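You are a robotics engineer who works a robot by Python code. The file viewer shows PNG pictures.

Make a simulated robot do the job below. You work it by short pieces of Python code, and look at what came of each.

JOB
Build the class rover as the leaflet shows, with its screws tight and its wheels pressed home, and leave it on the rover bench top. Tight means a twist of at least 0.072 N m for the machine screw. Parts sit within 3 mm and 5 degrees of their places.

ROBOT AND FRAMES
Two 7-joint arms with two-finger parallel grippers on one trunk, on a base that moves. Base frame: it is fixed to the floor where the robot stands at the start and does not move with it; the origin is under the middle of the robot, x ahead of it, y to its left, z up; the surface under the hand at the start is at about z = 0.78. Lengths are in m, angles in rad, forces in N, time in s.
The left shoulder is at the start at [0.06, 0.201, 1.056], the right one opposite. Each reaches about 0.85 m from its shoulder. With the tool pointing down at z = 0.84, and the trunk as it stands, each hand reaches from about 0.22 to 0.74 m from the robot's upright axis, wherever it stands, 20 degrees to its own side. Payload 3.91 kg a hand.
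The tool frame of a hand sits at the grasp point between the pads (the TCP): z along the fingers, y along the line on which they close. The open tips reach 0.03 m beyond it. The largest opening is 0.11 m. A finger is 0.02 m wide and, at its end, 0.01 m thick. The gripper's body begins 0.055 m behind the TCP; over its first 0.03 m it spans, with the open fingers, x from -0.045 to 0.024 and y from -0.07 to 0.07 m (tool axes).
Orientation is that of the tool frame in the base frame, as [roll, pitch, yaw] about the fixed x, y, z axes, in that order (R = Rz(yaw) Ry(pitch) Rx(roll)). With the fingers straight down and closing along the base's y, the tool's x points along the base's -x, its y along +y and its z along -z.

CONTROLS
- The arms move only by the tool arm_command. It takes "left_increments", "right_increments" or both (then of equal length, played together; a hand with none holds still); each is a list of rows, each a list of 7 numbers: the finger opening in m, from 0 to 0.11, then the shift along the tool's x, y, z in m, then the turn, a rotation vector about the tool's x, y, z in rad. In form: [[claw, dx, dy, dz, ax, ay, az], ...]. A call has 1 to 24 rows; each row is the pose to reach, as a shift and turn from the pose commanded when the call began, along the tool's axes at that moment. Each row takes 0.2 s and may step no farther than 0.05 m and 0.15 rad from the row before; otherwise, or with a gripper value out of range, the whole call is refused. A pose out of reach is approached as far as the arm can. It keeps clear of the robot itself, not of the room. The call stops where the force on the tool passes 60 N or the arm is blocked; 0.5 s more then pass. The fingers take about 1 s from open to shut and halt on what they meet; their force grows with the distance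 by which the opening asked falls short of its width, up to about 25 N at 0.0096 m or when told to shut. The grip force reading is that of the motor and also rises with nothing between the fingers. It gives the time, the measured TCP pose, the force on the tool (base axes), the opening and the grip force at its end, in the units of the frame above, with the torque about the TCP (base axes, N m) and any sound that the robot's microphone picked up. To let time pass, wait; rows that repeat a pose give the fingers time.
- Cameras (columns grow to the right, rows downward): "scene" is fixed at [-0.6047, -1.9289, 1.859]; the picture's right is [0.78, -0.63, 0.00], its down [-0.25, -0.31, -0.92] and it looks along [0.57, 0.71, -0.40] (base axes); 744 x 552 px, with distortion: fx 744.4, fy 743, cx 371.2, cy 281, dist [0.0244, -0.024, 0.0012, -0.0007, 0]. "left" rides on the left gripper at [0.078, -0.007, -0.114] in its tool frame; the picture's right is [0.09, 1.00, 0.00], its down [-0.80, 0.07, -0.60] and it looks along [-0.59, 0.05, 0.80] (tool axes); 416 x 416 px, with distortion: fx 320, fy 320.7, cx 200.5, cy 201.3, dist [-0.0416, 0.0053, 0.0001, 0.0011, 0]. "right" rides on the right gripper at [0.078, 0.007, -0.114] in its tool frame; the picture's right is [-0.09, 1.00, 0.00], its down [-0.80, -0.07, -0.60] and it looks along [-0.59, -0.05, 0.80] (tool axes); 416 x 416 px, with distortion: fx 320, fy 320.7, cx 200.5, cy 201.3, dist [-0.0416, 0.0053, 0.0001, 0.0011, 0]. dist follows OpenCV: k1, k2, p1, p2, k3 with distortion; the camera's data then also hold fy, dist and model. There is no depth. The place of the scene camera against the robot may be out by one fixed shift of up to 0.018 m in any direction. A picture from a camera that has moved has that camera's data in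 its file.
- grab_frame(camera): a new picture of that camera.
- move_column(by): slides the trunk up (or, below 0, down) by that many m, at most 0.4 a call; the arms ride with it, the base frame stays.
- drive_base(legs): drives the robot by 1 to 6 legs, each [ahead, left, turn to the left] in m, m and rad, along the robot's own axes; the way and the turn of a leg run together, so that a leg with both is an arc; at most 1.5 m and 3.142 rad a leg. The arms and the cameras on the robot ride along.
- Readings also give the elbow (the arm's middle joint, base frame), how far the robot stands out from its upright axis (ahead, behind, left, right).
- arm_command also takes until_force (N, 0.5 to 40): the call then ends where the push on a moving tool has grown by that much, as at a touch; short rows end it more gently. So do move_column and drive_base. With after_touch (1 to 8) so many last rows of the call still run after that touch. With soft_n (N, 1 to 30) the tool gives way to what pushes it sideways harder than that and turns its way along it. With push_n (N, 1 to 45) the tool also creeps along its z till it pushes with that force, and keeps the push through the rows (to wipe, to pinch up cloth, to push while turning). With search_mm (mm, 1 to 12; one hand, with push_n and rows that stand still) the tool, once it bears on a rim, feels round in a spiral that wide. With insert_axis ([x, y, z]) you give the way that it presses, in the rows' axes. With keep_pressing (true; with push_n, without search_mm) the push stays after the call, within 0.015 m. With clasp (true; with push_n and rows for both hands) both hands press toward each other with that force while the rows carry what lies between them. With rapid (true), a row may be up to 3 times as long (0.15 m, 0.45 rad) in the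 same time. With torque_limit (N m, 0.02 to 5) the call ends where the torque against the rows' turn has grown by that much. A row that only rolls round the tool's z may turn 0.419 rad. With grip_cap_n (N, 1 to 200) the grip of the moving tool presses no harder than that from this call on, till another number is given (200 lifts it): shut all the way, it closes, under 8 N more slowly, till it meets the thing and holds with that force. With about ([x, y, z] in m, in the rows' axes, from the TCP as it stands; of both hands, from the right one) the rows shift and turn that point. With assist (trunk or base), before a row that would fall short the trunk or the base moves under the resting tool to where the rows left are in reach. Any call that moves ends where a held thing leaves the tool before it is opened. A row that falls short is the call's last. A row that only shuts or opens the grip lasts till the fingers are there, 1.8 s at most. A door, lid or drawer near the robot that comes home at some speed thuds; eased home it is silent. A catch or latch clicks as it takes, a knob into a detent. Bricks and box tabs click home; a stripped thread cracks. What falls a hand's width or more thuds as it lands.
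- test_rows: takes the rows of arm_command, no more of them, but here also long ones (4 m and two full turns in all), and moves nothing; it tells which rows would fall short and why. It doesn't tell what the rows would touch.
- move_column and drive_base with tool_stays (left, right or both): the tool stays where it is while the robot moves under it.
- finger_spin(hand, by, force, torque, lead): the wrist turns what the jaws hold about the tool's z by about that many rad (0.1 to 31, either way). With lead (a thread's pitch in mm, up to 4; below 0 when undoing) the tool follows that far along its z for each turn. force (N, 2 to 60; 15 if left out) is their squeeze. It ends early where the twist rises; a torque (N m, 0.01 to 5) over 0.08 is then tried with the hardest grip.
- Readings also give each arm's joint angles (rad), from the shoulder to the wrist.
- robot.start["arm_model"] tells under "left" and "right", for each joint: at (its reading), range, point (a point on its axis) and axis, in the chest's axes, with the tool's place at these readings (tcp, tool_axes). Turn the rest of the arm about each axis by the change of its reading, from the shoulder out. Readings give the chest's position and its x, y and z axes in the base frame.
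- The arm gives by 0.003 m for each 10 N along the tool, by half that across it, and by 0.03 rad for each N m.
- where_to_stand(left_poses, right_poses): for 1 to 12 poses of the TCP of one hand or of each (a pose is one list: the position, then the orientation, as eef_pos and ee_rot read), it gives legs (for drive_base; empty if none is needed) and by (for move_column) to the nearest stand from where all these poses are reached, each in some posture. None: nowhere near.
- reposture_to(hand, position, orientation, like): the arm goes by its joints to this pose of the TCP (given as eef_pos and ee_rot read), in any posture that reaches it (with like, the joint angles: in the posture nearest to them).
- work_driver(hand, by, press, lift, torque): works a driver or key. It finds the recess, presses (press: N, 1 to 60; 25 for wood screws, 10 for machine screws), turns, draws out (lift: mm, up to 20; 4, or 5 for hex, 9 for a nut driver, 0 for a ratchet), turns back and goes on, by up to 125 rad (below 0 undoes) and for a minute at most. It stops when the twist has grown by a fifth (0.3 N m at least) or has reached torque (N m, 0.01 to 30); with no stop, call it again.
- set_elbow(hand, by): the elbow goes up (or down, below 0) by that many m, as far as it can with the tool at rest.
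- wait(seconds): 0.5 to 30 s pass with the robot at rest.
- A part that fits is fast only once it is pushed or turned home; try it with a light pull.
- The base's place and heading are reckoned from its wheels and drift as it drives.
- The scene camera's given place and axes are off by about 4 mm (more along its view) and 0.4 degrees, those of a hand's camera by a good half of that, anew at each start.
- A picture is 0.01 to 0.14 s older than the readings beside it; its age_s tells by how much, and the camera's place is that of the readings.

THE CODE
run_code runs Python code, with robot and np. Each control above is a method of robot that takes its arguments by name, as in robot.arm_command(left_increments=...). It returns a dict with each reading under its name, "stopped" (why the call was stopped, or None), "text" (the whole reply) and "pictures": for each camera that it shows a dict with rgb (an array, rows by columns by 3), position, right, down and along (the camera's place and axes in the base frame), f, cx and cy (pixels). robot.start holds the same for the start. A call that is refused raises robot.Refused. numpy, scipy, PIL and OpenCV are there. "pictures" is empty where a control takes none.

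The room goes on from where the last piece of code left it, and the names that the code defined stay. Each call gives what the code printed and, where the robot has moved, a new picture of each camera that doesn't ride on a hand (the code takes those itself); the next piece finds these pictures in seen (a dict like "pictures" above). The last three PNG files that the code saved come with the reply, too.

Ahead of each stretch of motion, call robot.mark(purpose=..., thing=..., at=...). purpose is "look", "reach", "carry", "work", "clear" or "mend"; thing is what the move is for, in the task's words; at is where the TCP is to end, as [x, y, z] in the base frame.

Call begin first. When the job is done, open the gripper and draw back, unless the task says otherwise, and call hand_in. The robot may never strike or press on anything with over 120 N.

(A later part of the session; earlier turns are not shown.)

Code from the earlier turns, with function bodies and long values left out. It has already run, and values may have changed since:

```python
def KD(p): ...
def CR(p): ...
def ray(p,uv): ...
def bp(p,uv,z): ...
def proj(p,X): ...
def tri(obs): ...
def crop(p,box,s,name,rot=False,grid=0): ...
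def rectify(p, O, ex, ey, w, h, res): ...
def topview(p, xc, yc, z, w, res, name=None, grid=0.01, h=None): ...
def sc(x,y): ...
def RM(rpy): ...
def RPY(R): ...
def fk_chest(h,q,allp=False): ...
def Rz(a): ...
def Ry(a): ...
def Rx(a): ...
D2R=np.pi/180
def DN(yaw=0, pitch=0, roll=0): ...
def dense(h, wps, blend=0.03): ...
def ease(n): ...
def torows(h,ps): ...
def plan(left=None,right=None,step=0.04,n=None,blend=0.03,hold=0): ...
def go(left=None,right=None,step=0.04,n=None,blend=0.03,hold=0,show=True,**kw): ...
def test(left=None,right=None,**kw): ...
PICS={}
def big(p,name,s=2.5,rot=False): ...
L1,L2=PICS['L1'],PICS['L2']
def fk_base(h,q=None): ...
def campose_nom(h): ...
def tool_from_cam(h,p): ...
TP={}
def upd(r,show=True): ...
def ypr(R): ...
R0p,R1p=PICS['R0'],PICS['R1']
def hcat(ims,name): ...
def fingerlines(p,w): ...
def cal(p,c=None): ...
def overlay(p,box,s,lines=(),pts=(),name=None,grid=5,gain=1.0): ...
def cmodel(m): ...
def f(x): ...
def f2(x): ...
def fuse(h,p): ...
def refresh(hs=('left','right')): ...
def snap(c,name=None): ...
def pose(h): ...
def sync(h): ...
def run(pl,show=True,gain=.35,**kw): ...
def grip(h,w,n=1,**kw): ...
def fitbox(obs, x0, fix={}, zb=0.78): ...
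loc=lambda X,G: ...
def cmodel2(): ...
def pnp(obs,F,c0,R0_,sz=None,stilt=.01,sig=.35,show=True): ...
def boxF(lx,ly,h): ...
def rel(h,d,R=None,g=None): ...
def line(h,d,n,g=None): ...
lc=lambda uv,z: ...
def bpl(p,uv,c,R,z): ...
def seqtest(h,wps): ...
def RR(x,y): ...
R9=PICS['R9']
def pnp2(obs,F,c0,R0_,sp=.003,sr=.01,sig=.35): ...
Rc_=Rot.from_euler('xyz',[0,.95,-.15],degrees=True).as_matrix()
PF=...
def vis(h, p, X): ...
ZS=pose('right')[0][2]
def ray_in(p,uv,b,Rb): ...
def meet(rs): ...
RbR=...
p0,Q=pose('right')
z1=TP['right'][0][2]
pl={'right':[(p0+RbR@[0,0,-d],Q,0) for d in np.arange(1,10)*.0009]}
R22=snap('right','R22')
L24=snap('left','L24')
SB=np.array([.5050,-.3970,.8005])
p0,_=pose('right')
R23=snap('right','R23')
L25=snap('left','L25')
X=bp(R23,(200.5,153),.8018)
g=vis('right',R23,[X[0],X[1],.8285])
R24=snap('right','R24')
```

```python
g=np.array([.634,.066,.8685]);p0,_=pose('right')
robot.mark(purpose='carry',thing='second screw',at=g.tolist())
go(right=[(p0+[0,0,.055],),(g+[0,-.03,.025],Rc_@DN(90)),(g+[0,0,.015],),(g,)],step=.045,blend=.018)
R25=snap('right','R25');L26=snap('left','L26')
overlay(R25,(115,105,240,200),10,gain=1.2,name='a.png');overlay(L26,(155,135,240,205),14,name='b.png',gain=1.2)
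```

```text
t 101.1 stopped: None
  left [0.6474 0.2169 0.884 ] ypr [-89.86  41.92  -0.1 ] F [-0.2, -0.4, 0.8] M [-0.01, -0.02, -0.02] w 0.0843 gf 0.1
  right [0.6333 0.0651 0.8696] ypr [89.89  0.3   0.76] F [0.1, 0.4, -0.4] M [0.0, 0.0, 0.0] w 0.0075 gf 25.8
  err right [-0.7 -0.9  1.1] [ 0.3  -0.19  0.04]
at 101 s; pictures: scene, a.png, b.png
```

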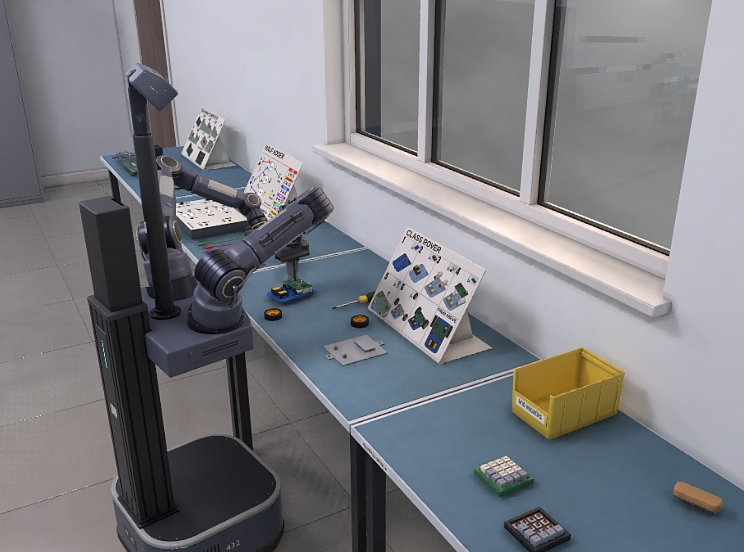

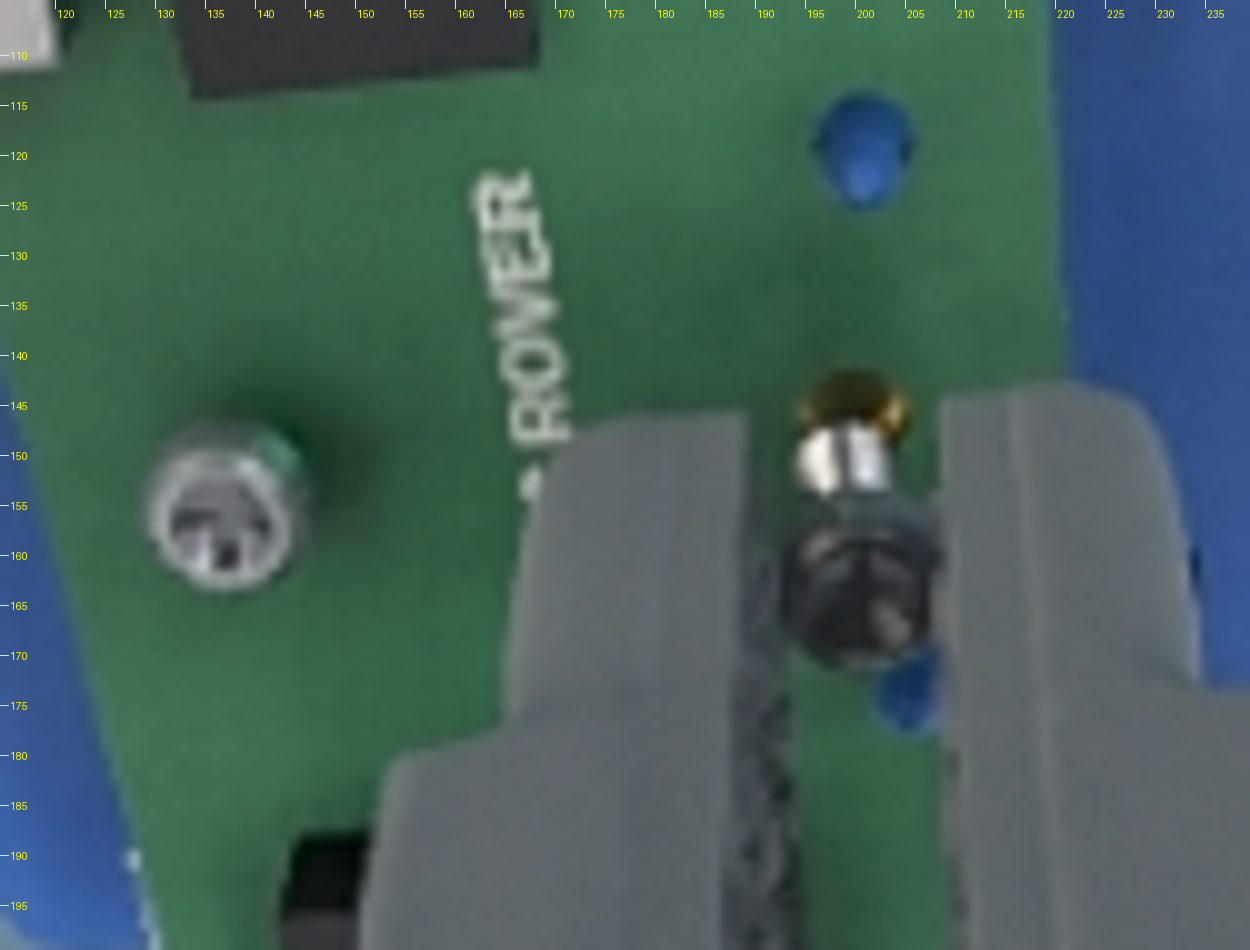

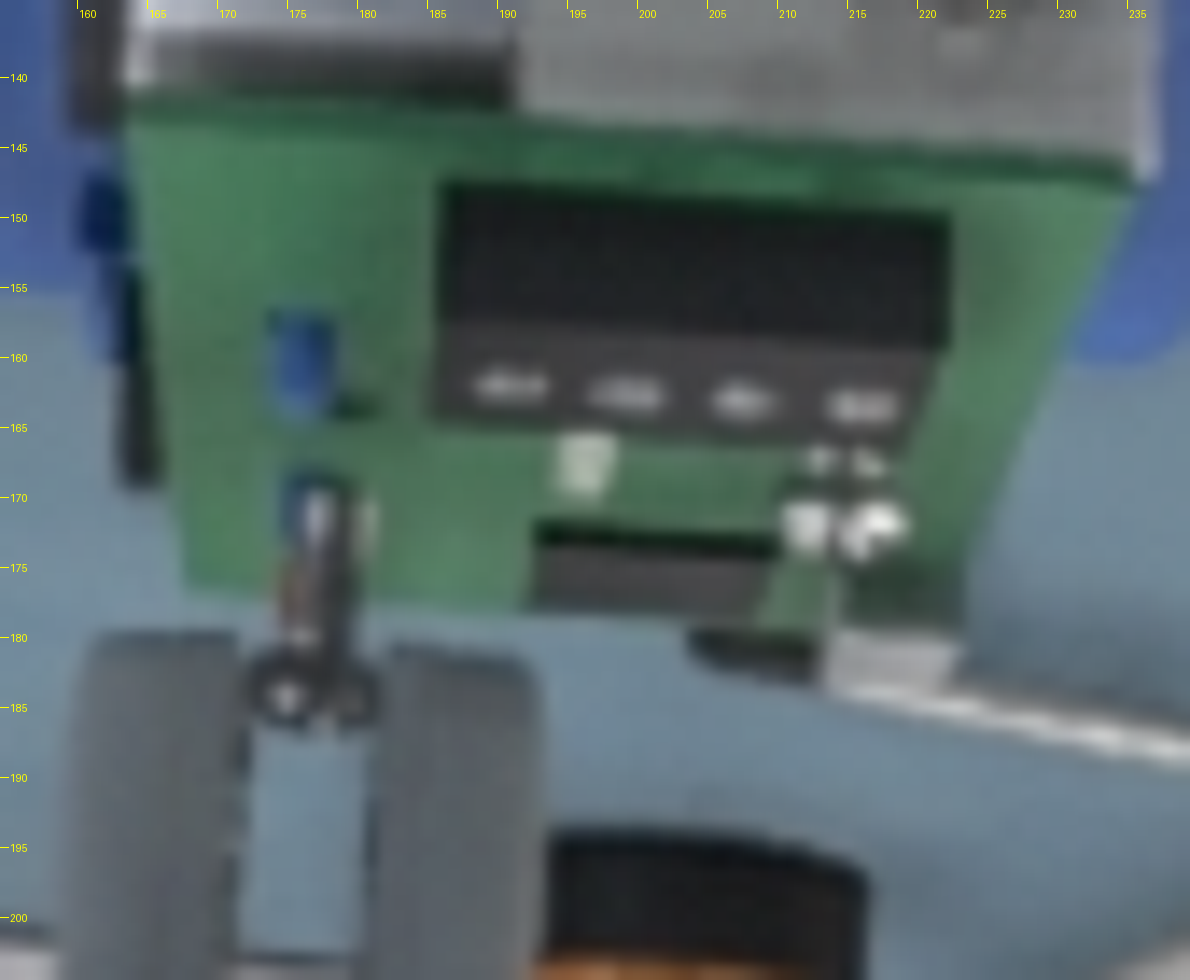

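```python
bR,RbR=pnp([(R25,dict(h1=(200.9,118.5),hc=(199.8,146.3),h2=(206,171.6)))],PF,[.634,.066,.8184],Rz(.1*D2R)@Rc_,sz=.0007,stilt=.002)
bL,RbL=pnp2([(L26,dict(c2=(163.3,143.2),c3=(235.6,147.8),c1=(167.7,176.7),hc=(178.9,163.7)))],PF,bR,RbR,sp=.003,sr=.004)
X,e=meet([ray_in(R25,(199,149.8),bR,RbR),ray_in(L26,(178.5,169.4),bL,RbL)]);print(X*1000,e)
t,R=R25['tcp'];print('tip in tool',R.T@(bR+RbR@X-t)*1000)
d=np.array([-.0001,-.0003,0])-X*[1,1,0]
assert np.linalg.norm(d)<.0025
p0,Q=pose('right');z0=TP['right'][0][2]
pl={'right':[(p0+RbR@(d+[0,0,-z]),Q,0) for z in(.0015,.003,.0055,.008,.010,.012,.0132,.0144,.0156,.0168,.018,.0192)]}
run(pl,until_force=3)
R26=snap('right','R26');L27=snap('left','L27')
overlay(R26,(115,105,240,200),8,gain=1.2,name='a.png');overlay(L27,(155,135,240,205),12,name='b.png',gain=1.2)
print(z0-TP['right'][0][2])
```

```text
pos [0.6332 0.0675 0.8188] rot [0.02 0.95 0.13] rms px 0.2 sd mm [0.11 0.34 0.63]
d [-0.14 -3.65  2.29] drot [-0.14  0.05  0.13] rms 0.22
[ 0.2859 -0.9923  5.6156] [0.08, 0.08]
tip in tool [-1.1914 -0.8411 45.1674]
t 103.7 stopped: stopped in row 10 (right hand): the force on the tool changed by as much as was asked; the commanded pose now lies on the row's line, as far along as the tool got
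  left [0.6474 0.2168 0.884 ] ypr [-89.84  41.86  -0.08] F [-0.3, -0.3, -0.2] M [-0.02, -0.03, -0.01] w 0.0843 gf 0.2
  right [0.6329 0.0666 0.8545] ypr [89.93  0.17  0.91] F [-0.9, 0.2, 0.1] M [0.02, 0.01, -0.01] w 0.0076 gf 24.6
  > stopped in row 10 (right hand): the force on the tool changed by as much as was asked; the commanded pose now lies on the row's line, as far along as the tool got
  err right [-0.1  0.2  4.8] [0.07 0.03 0.06]
0.015051801049118962
at 104 s; pictures: scene, a.png, b.png
```

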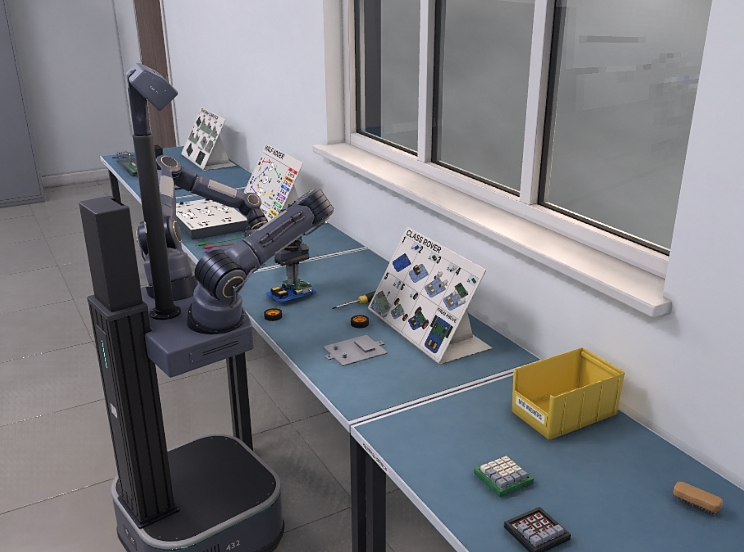

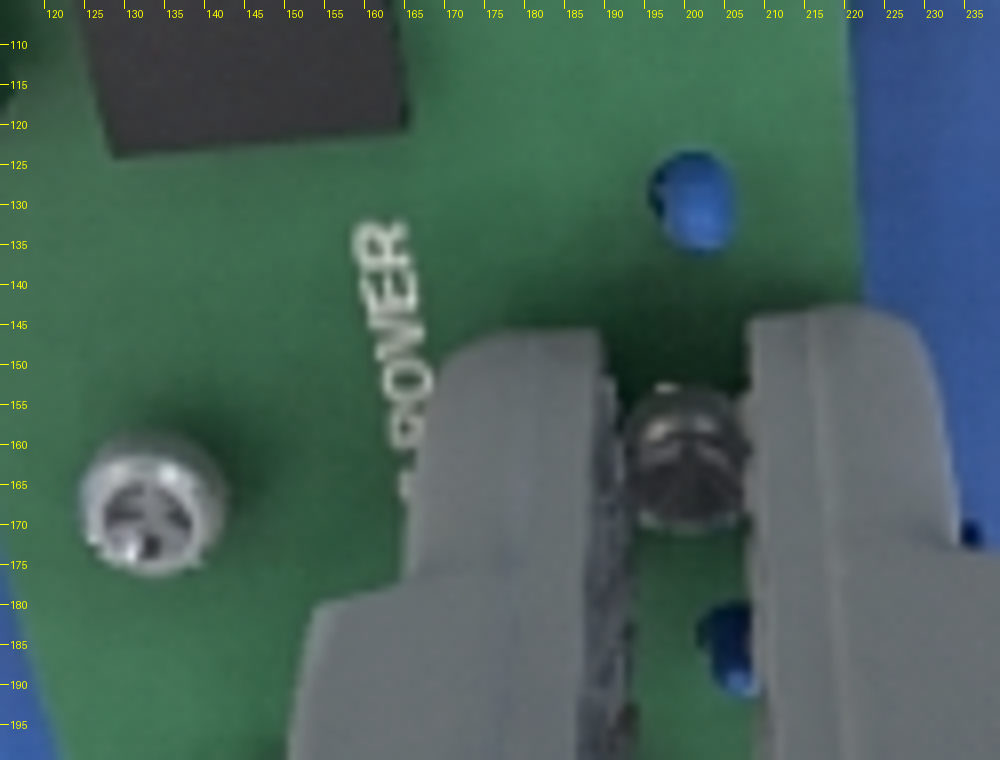

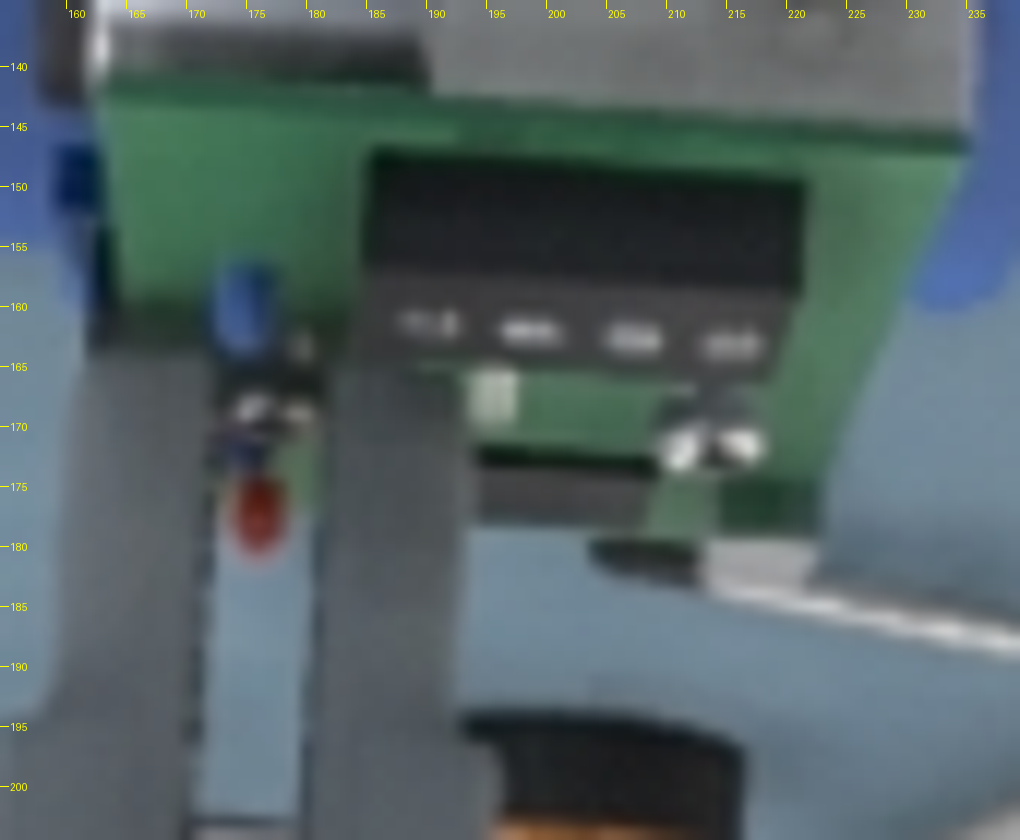

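```python
hcat([overlay(PICS['L19'],(195,165,300,240),8),overlay(L1,(60,170,110,245),8)],'a.png')
hcat([overlay(R1p,(295,115,395,255),6),overlay(R9,(385,190,416,245),10),overlay(PICS['S1'],(325,285,385,320),10)],'b.png')
print('tip',tri([(PICS['L19'],(203.5,180.3)),(R1p,(380.2,126.5))]))
print('leaf corner',tri([(PICS['L19'],(253.8,195.5)),(R1p,(315.2,190.3))]))
```

```text
tip (array([ 0.6687, -0.1145,  0.7866]), array([0.0002, 0.0002]))
leaf corner (array([ 0.7614, -0.1856,  0.7866]), array([0.001, 0.001]))
at 104 s; pictures: a.png, b.png
```

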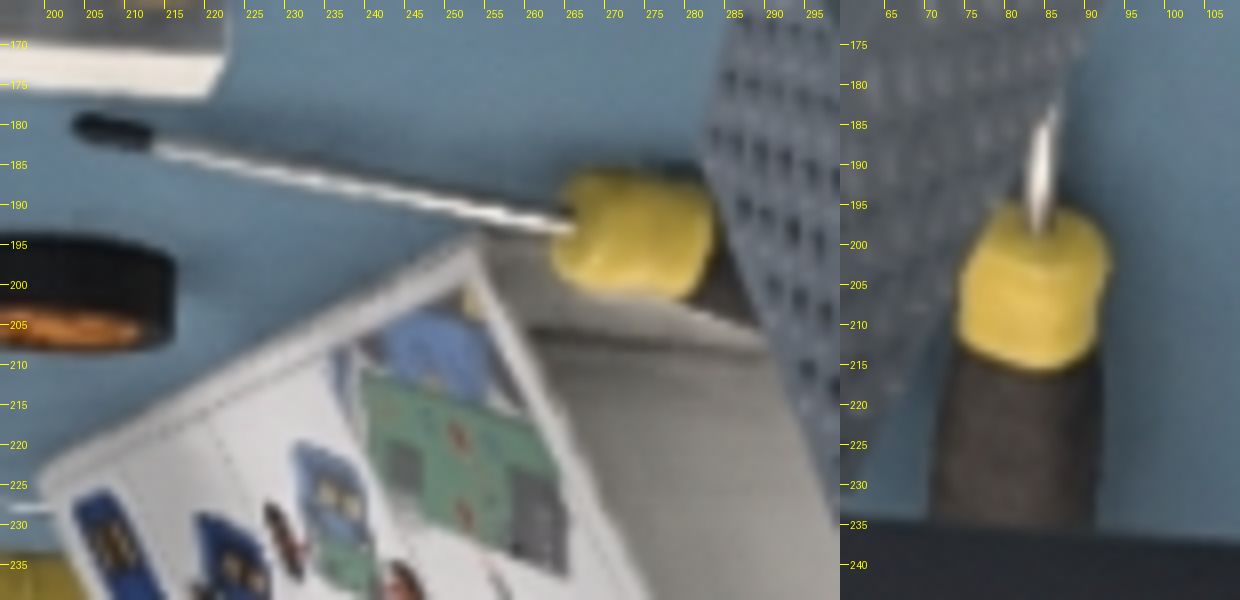

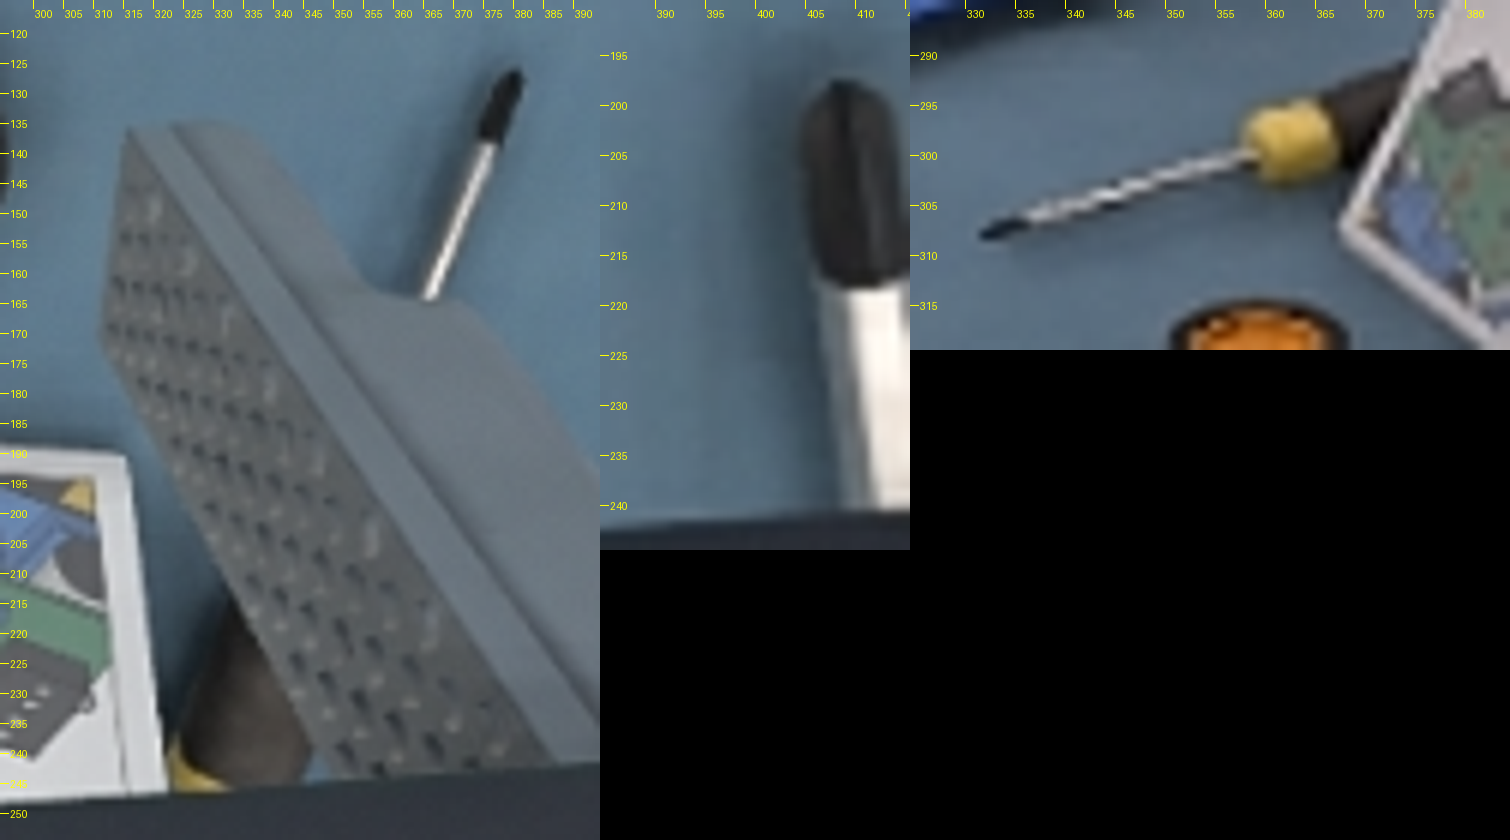

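```python
print('root',tri([(PICS['L19'],(265.3,193)),(L1,(84.3,198.5))]),bp(R1p,(334,243),.795))
robot.mark(purpose='clear',thing='second screw',at=[0.633,0.067,0.885])
grip('right',.017,show=False)
g=np.array([.755,-.123,.865]);p0,_=pose('right')
robot.mark(purpose='reach',thing='screwdriver',at=g.tolist())
go(right=[(p0+[0,0,.04],),(p0+[.02,-.03,.045],None,.04),(g,DN(-5,22),.048)],step=.048,blend=.02)
R27=snap('right','R27');L28=snap('left','L28')
big(R27,'r.png',3);overlay(L28,(155,135,300,240),9,name='b.png',gain=1.2)
```

```text
root (array([ 0.7672, -0.1274,  0.7958]), array([0.0002, 0.0002])) [ 0.86   -0.1466  0.795 ]
t 108.3 stopped: None
  left [0.6474 0.2166 0.884 ] ypr [-89.84  41.85  -0.07] F [0.2, -0.7, -0.1] M [-0.01, 0.0, 0.02] w 0.0843 gf 0.0
  right [ 0.7548 -0.1244  0.8658] ypr [-5.25 21.94 -0.07] F [0.5, 0.5, 0.4] M [0.0, -0.01, 0.03] w 0.048 gf 0.0
  err right [-0.2 -1.4  0.8] [-0.06  0.06 -0.25]
at 108 s; pictures: scene, r.png, b.png
```

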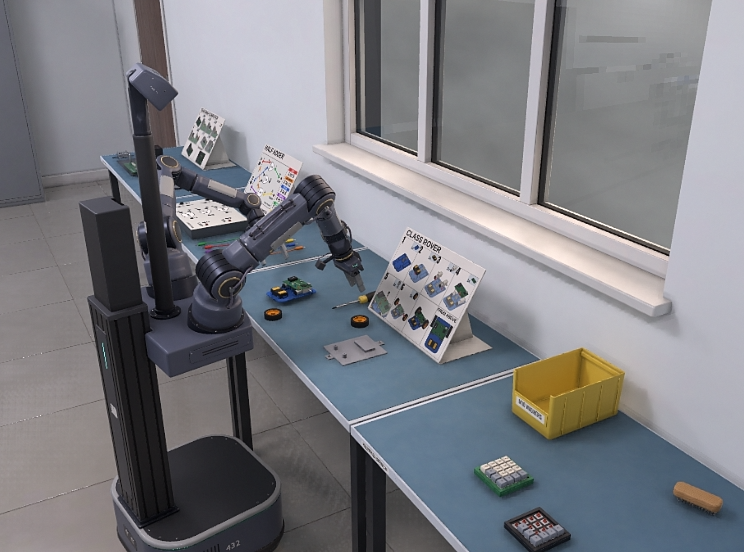

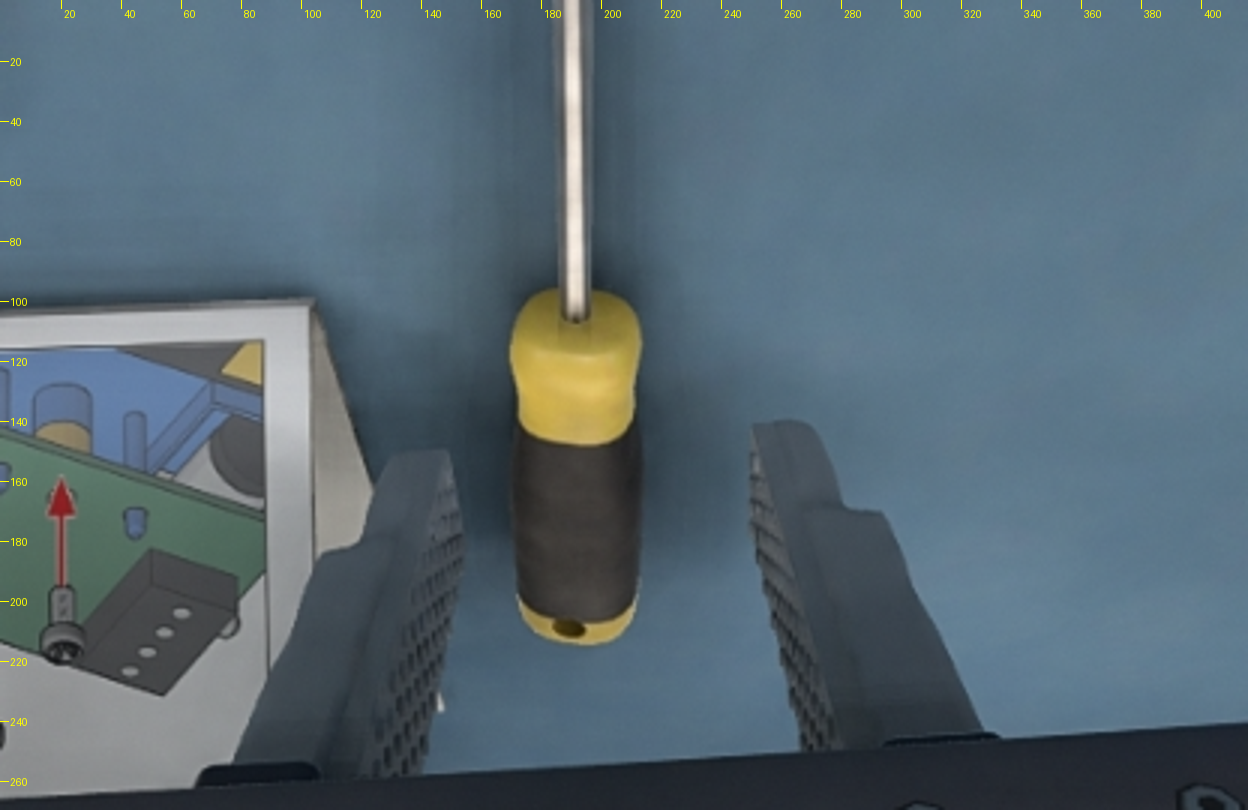

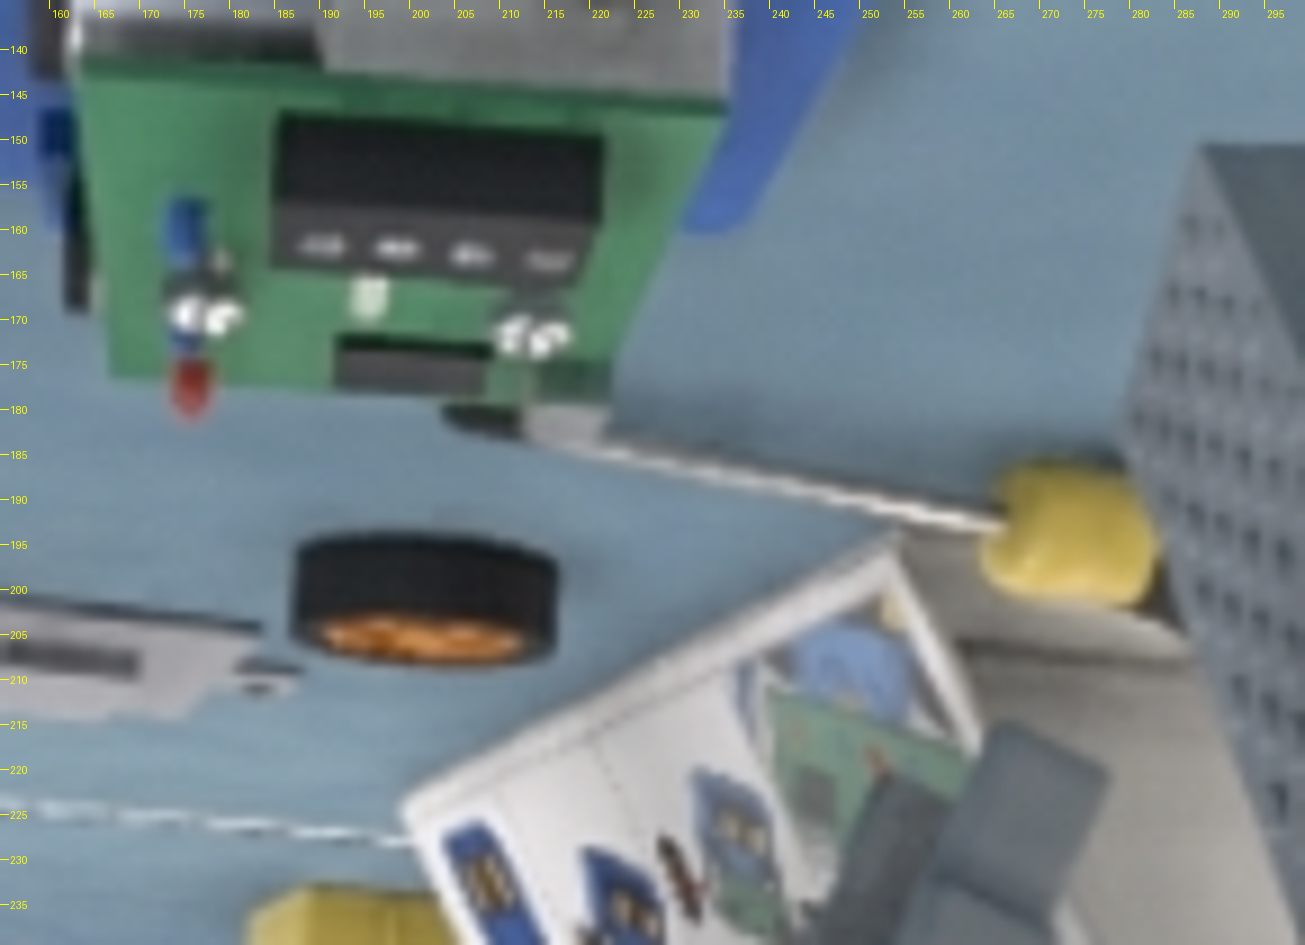

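```python
overlay(R27,(160,85,225,222),9,name='a.png',gain=1.3)
print('tip',tri([(R9,(408.8,198.5)),(R1p,(380.2,126.5))]),tri([(R9,(408.8,198.5)),(R1p,(380.2,126.5)),(PICS['L19'],(203.5,180.3))]))
print('black end',tri([(R9,(411,215)),(R1p,(376,137.5)),(PICS['L19'],(213,182))]))
print('root',tri([(PICS['L19'],(265.3,193)),(L1,(84.3,198.5)),(R27,(191.3,103.5))]),tri([(L1,(84.3,198.5)),(R27,(191.3,103.5))]))
for z in(.790,.793,.796,.799):
    print(z,[bp(R27,uv,z) for uv in((190.5,2),(191.3,103.5),(169.5,116),(213.2,116),(172.3,135),(211.2,135),(170.2,165),(213.8,165),(171.5,200),(212.3,200))][::1])
print('leaf',bp(R27,(103.5,99.5),.781))
```

```text
tip (array([ 0.6706, -0.1125,  0.7833]), array([0.0002, 0.0002])) (array([ 0.6685, -0.1137,  0.7863]), array([0.001 , 0.0008, 0.0005]))
black end (array([ 0.6832, -0.1162,  0.7871]), array([0.0009, 0.0007, 0.0005]))
root (array([ 0.7673, -0.1286,  0.7951]), array([0.0004, 0.0011, 0.0012])) (array([ 0.7742, -0.1309,  0.7863]), array([0.0003, 0.0003]))
0.79 [array([ 0.7142, -0.1194,  0.79  ]), array([ 0.7706, -0.1302,  0.79  ]), array([ 0.7775, -0.1452,  0.79  ]), array([ 0.7829, -0.1189,  0.79  ]), array([ 0.7939, -0.1476,  0.79  ]), array([ 0.7992, -0.1226,  0.79  ]), array([ 0.8243, -0.1568,  0.79  ]), array([ 0.8312, -0.1253,  0.79  ]), array([ 0.8718, -0.168 ,  0.79  ]), array([ 0.8797, -0.1333,  0.79  ])]
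0.793 [array([ 0.7127, -0.1191,  0.793 ]), array([ 0.768 , -0.1298,  0.793 ]), array([ 0.7747, -0.1444,  0.793 ]), array([ 0.7801, -0.1187,  0.793 ]), array([ 0.7909, -0.1468,  0.793 ]), array([ 0.7961, -0.1222,  0.793 ]), array([ 0.8206, -0.1558,  0.793 ]), array([ 0.8274, -0.1249,  0.793 ]), array([ 0.8672, -0.1667,  0.793 ]), array([ 0.8749, -0.1328,  0.793 ])]
0.796 [array([ 0.7113, -0.1189,  0.796 ]), array([ 0.7654, -0.1293,  0.796 ]), array([ 0.772 , -0.1437,  0.796 ]), array([ 0.7772, -0.1185,  0.796 ]), array([ 0.7878, -0.1459,  0.796 ]), array([ 0.7929, -0.1219,  0.796 ]), array([ 0.8169, -0.1548,  0.796 ]), array([ 0.8235, -0.1245,  0.796 ]), array([ 0.8625, -0.1655,  0.796 ]), array([ 0.8701, -0.1322,  0.796 ])]
0.799 [array([ 0.7098, -0.1186,  0.799 ]), array([ 0.7628, -0.1288,  0.799 ]), array([ 0.7693, -0.1429,  0.799 ]), array([ 0.7744, -0.1182,  0.799 ]), array([ 0.7847, -0.1451,  0.799 ]), array([ 0.7897, -0.1216,  0.799 ]), array([ 0.8132, -0.1538,  0.799 ]), array([ 0.8197, -0.1242,  0.799 ]), array([ 0.8579, -0.1643,  0.799 ]), array([ 0.8653, -0.1317,  0.799 ])]
leaf [ 0.7642 -0.1836  0.781 ]
at 108 s; pictures: a.png
```

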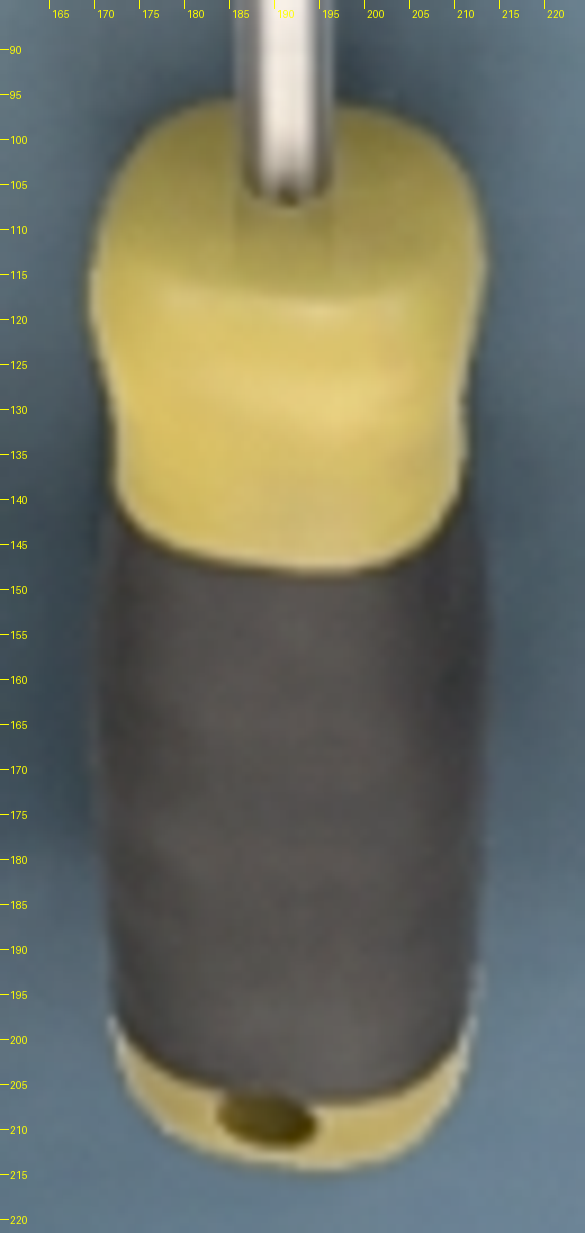

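```python
Rd=DN(-10,22); gd=np.array([.7877,-.1332,.794])-Rd[:,2]*.023
g=vis('right',R27,gd)
robot.mark(purpose='reach',thing='screwdriver',at=gd.tolist())
go(right=[(g-Rd[:,2]*.028,Rd,.043),(g,)],step=.02,blend=.01)
R28=snap('right','R28');big(R28,'r.png',3)
```

```text
t 110.3 stopped: None
  left [0.6474 0.2166 0.884 ] ypr [-89.84  41.85  -0.07] F [0.4, 0.7, -0.7] M [0.0, 0.0, 0.02] w 0.0843 gf 0.1
  right [ 0.7793 -0.1305  0.8157] ypr [-9.84 22.04  0.21] F [0.7, -0.1, 0.1] M [-0.01, 0.02, 0.0] w 0.0425 gf 0.1
  err right [0.  0.3 0.9] [ 0.2  -0.08  0.16]
at 110 s; pictures: scene, r.png
```

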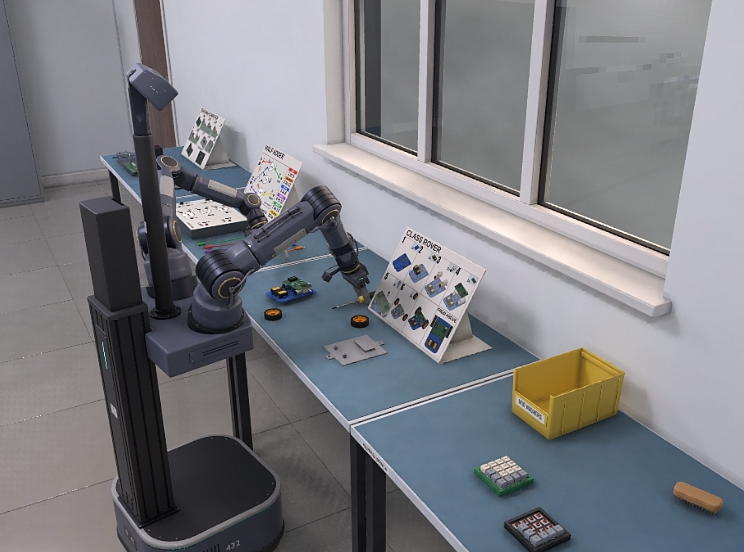

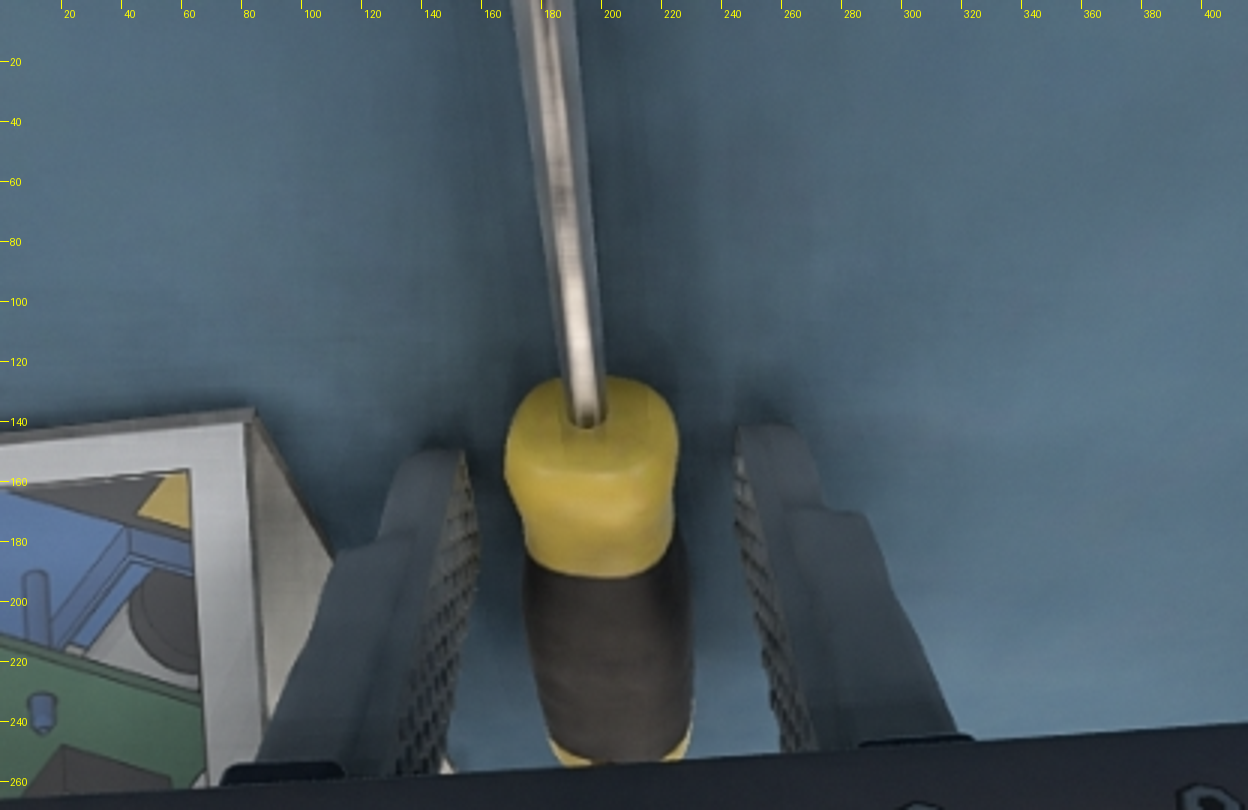

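```python
grip('right',0.0)
R29=snap('right','R29');big(R29,'r.png',3)
PUT=(TP['right'][0].copy(),TP['right'][1].copy())
print(tri([(R27,(191.3,103.5)),(R28,(194.8,137))]))
t,R=R29['tcp']
root=np.array([.7672,-.1293,.794]); dd=np.array([-.983,.173,-.06]);dd/=np.linalg.norm(dd)
root_r=R.T@(root-t); d_r=R.T@dd; root_r[1]=0; d_r[1]=0; d_r/=np.linalg.norm(d_r); print(root_r,d_r)
th=35*D2R
RlH=Rx(-th)@DN(0); dH=RlH[:,2]; LH_=np.array([.60,.11,1.07])
ang=np.arctan2(-d_r[2],d_r[0])/D2R
RrH=DN(90,90+ang-35); print(RrH@d_r,dH,ang)
rootH=LH_+dH*.080; RH_=rootH-RrH@root_r; print(RH_)
p0,_=pose('right')
wr=[(p0+[-.02,.004,.06],),([.68,-.09,.98],DN(20,35)),(RH_,RrH)]
wl=[(pose('left')[0]+[0,.01,.07],),(LH_-dH*.085,RlH,.055)]
test(left=wl,right=wr,step=.049)
```

```text
t 111.3 stopped: None
  left [0.6474 0.2164 0.884 ] ypr [-89.84  41.85  -0.08] F [-0.1, 0.5, 0.0] M [-0.01, 0.02, 0.02] w 0.0843 gf 0.0
  right [ 0.7802 -0.1315  0.8171] ypr [-9.83 22.09  0.01] F [0.9, -0.9, 2.7] M [-0.07, -0.07, 0.02] w 0.0271 gf 24.7
  err right [ 0.8 -0.8  2. ] [-0.08 -0.06  0.11]
(array([ 0.7722, -0.1304,  0.7882]), array([0.0001, 0.0001]))
[0.0209 0.     0.0165] [ 0.9475  0.     -0.3198]
[-0.     -0.5736 -0.8192] [ 0.     -0.5736 -0.8192] 18.64903816076531
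[0.6    0.0542 1.0291]
17 rows: every row is in reach
at 111 s; pictures: scene, r.png
```

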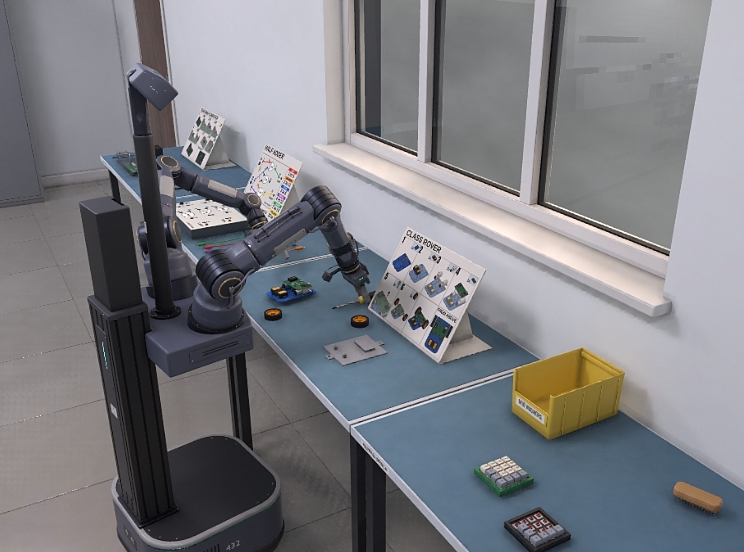

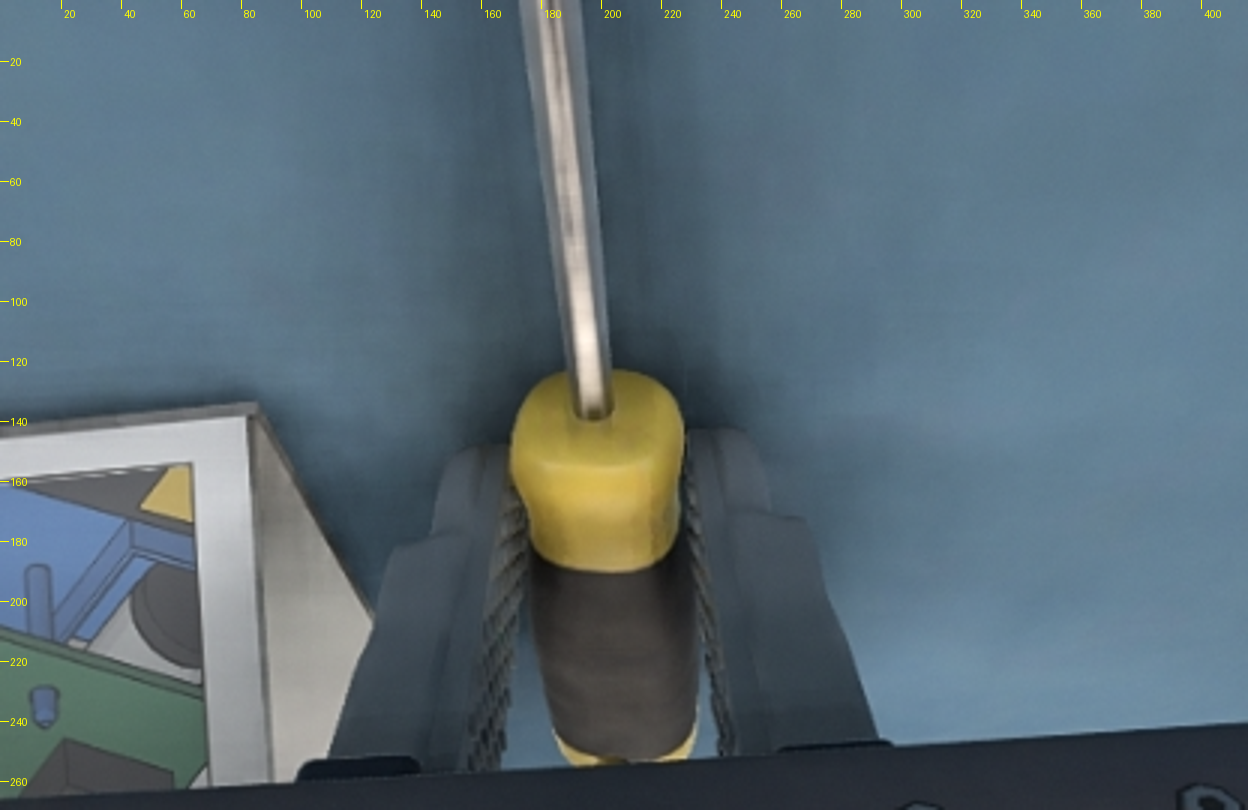

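```python
robot.mark(purpose='carry',thing='screwdriver, to the left hand',at=RH_.tolist())
go(left=wl,right=wr,step=.049)
L29=snap('left','L29');R30=snap('right','R30')
big(L29,'l.png',3.5);big(R30,'r.png',3)
```

```text
t 115.9 stopped: None
  left [0.6    0.1573 1.1388] ypr [ -0.11  -0.18 -34.78] F [-1.1, -0.4, -0.4] M [-0.03, -0.02, 0.01] w 0.0553 gf 0.0
  right [0.5994 0.0535 1.0284] ypr [90.17 73.51  0.12] F [0.7, -0.3, -0.5] M [-0.01, 0.0, 0.02] w 0.0271 gf 25.3
  err left [-0.  -1.4 -0.8] [ 0.22  0.15 -0.22]
  err right [-0.6 -0.7 -0.8] [-0.14  0.12  0.17]
at 116 s; pictures: scene, l.png, r.png
```

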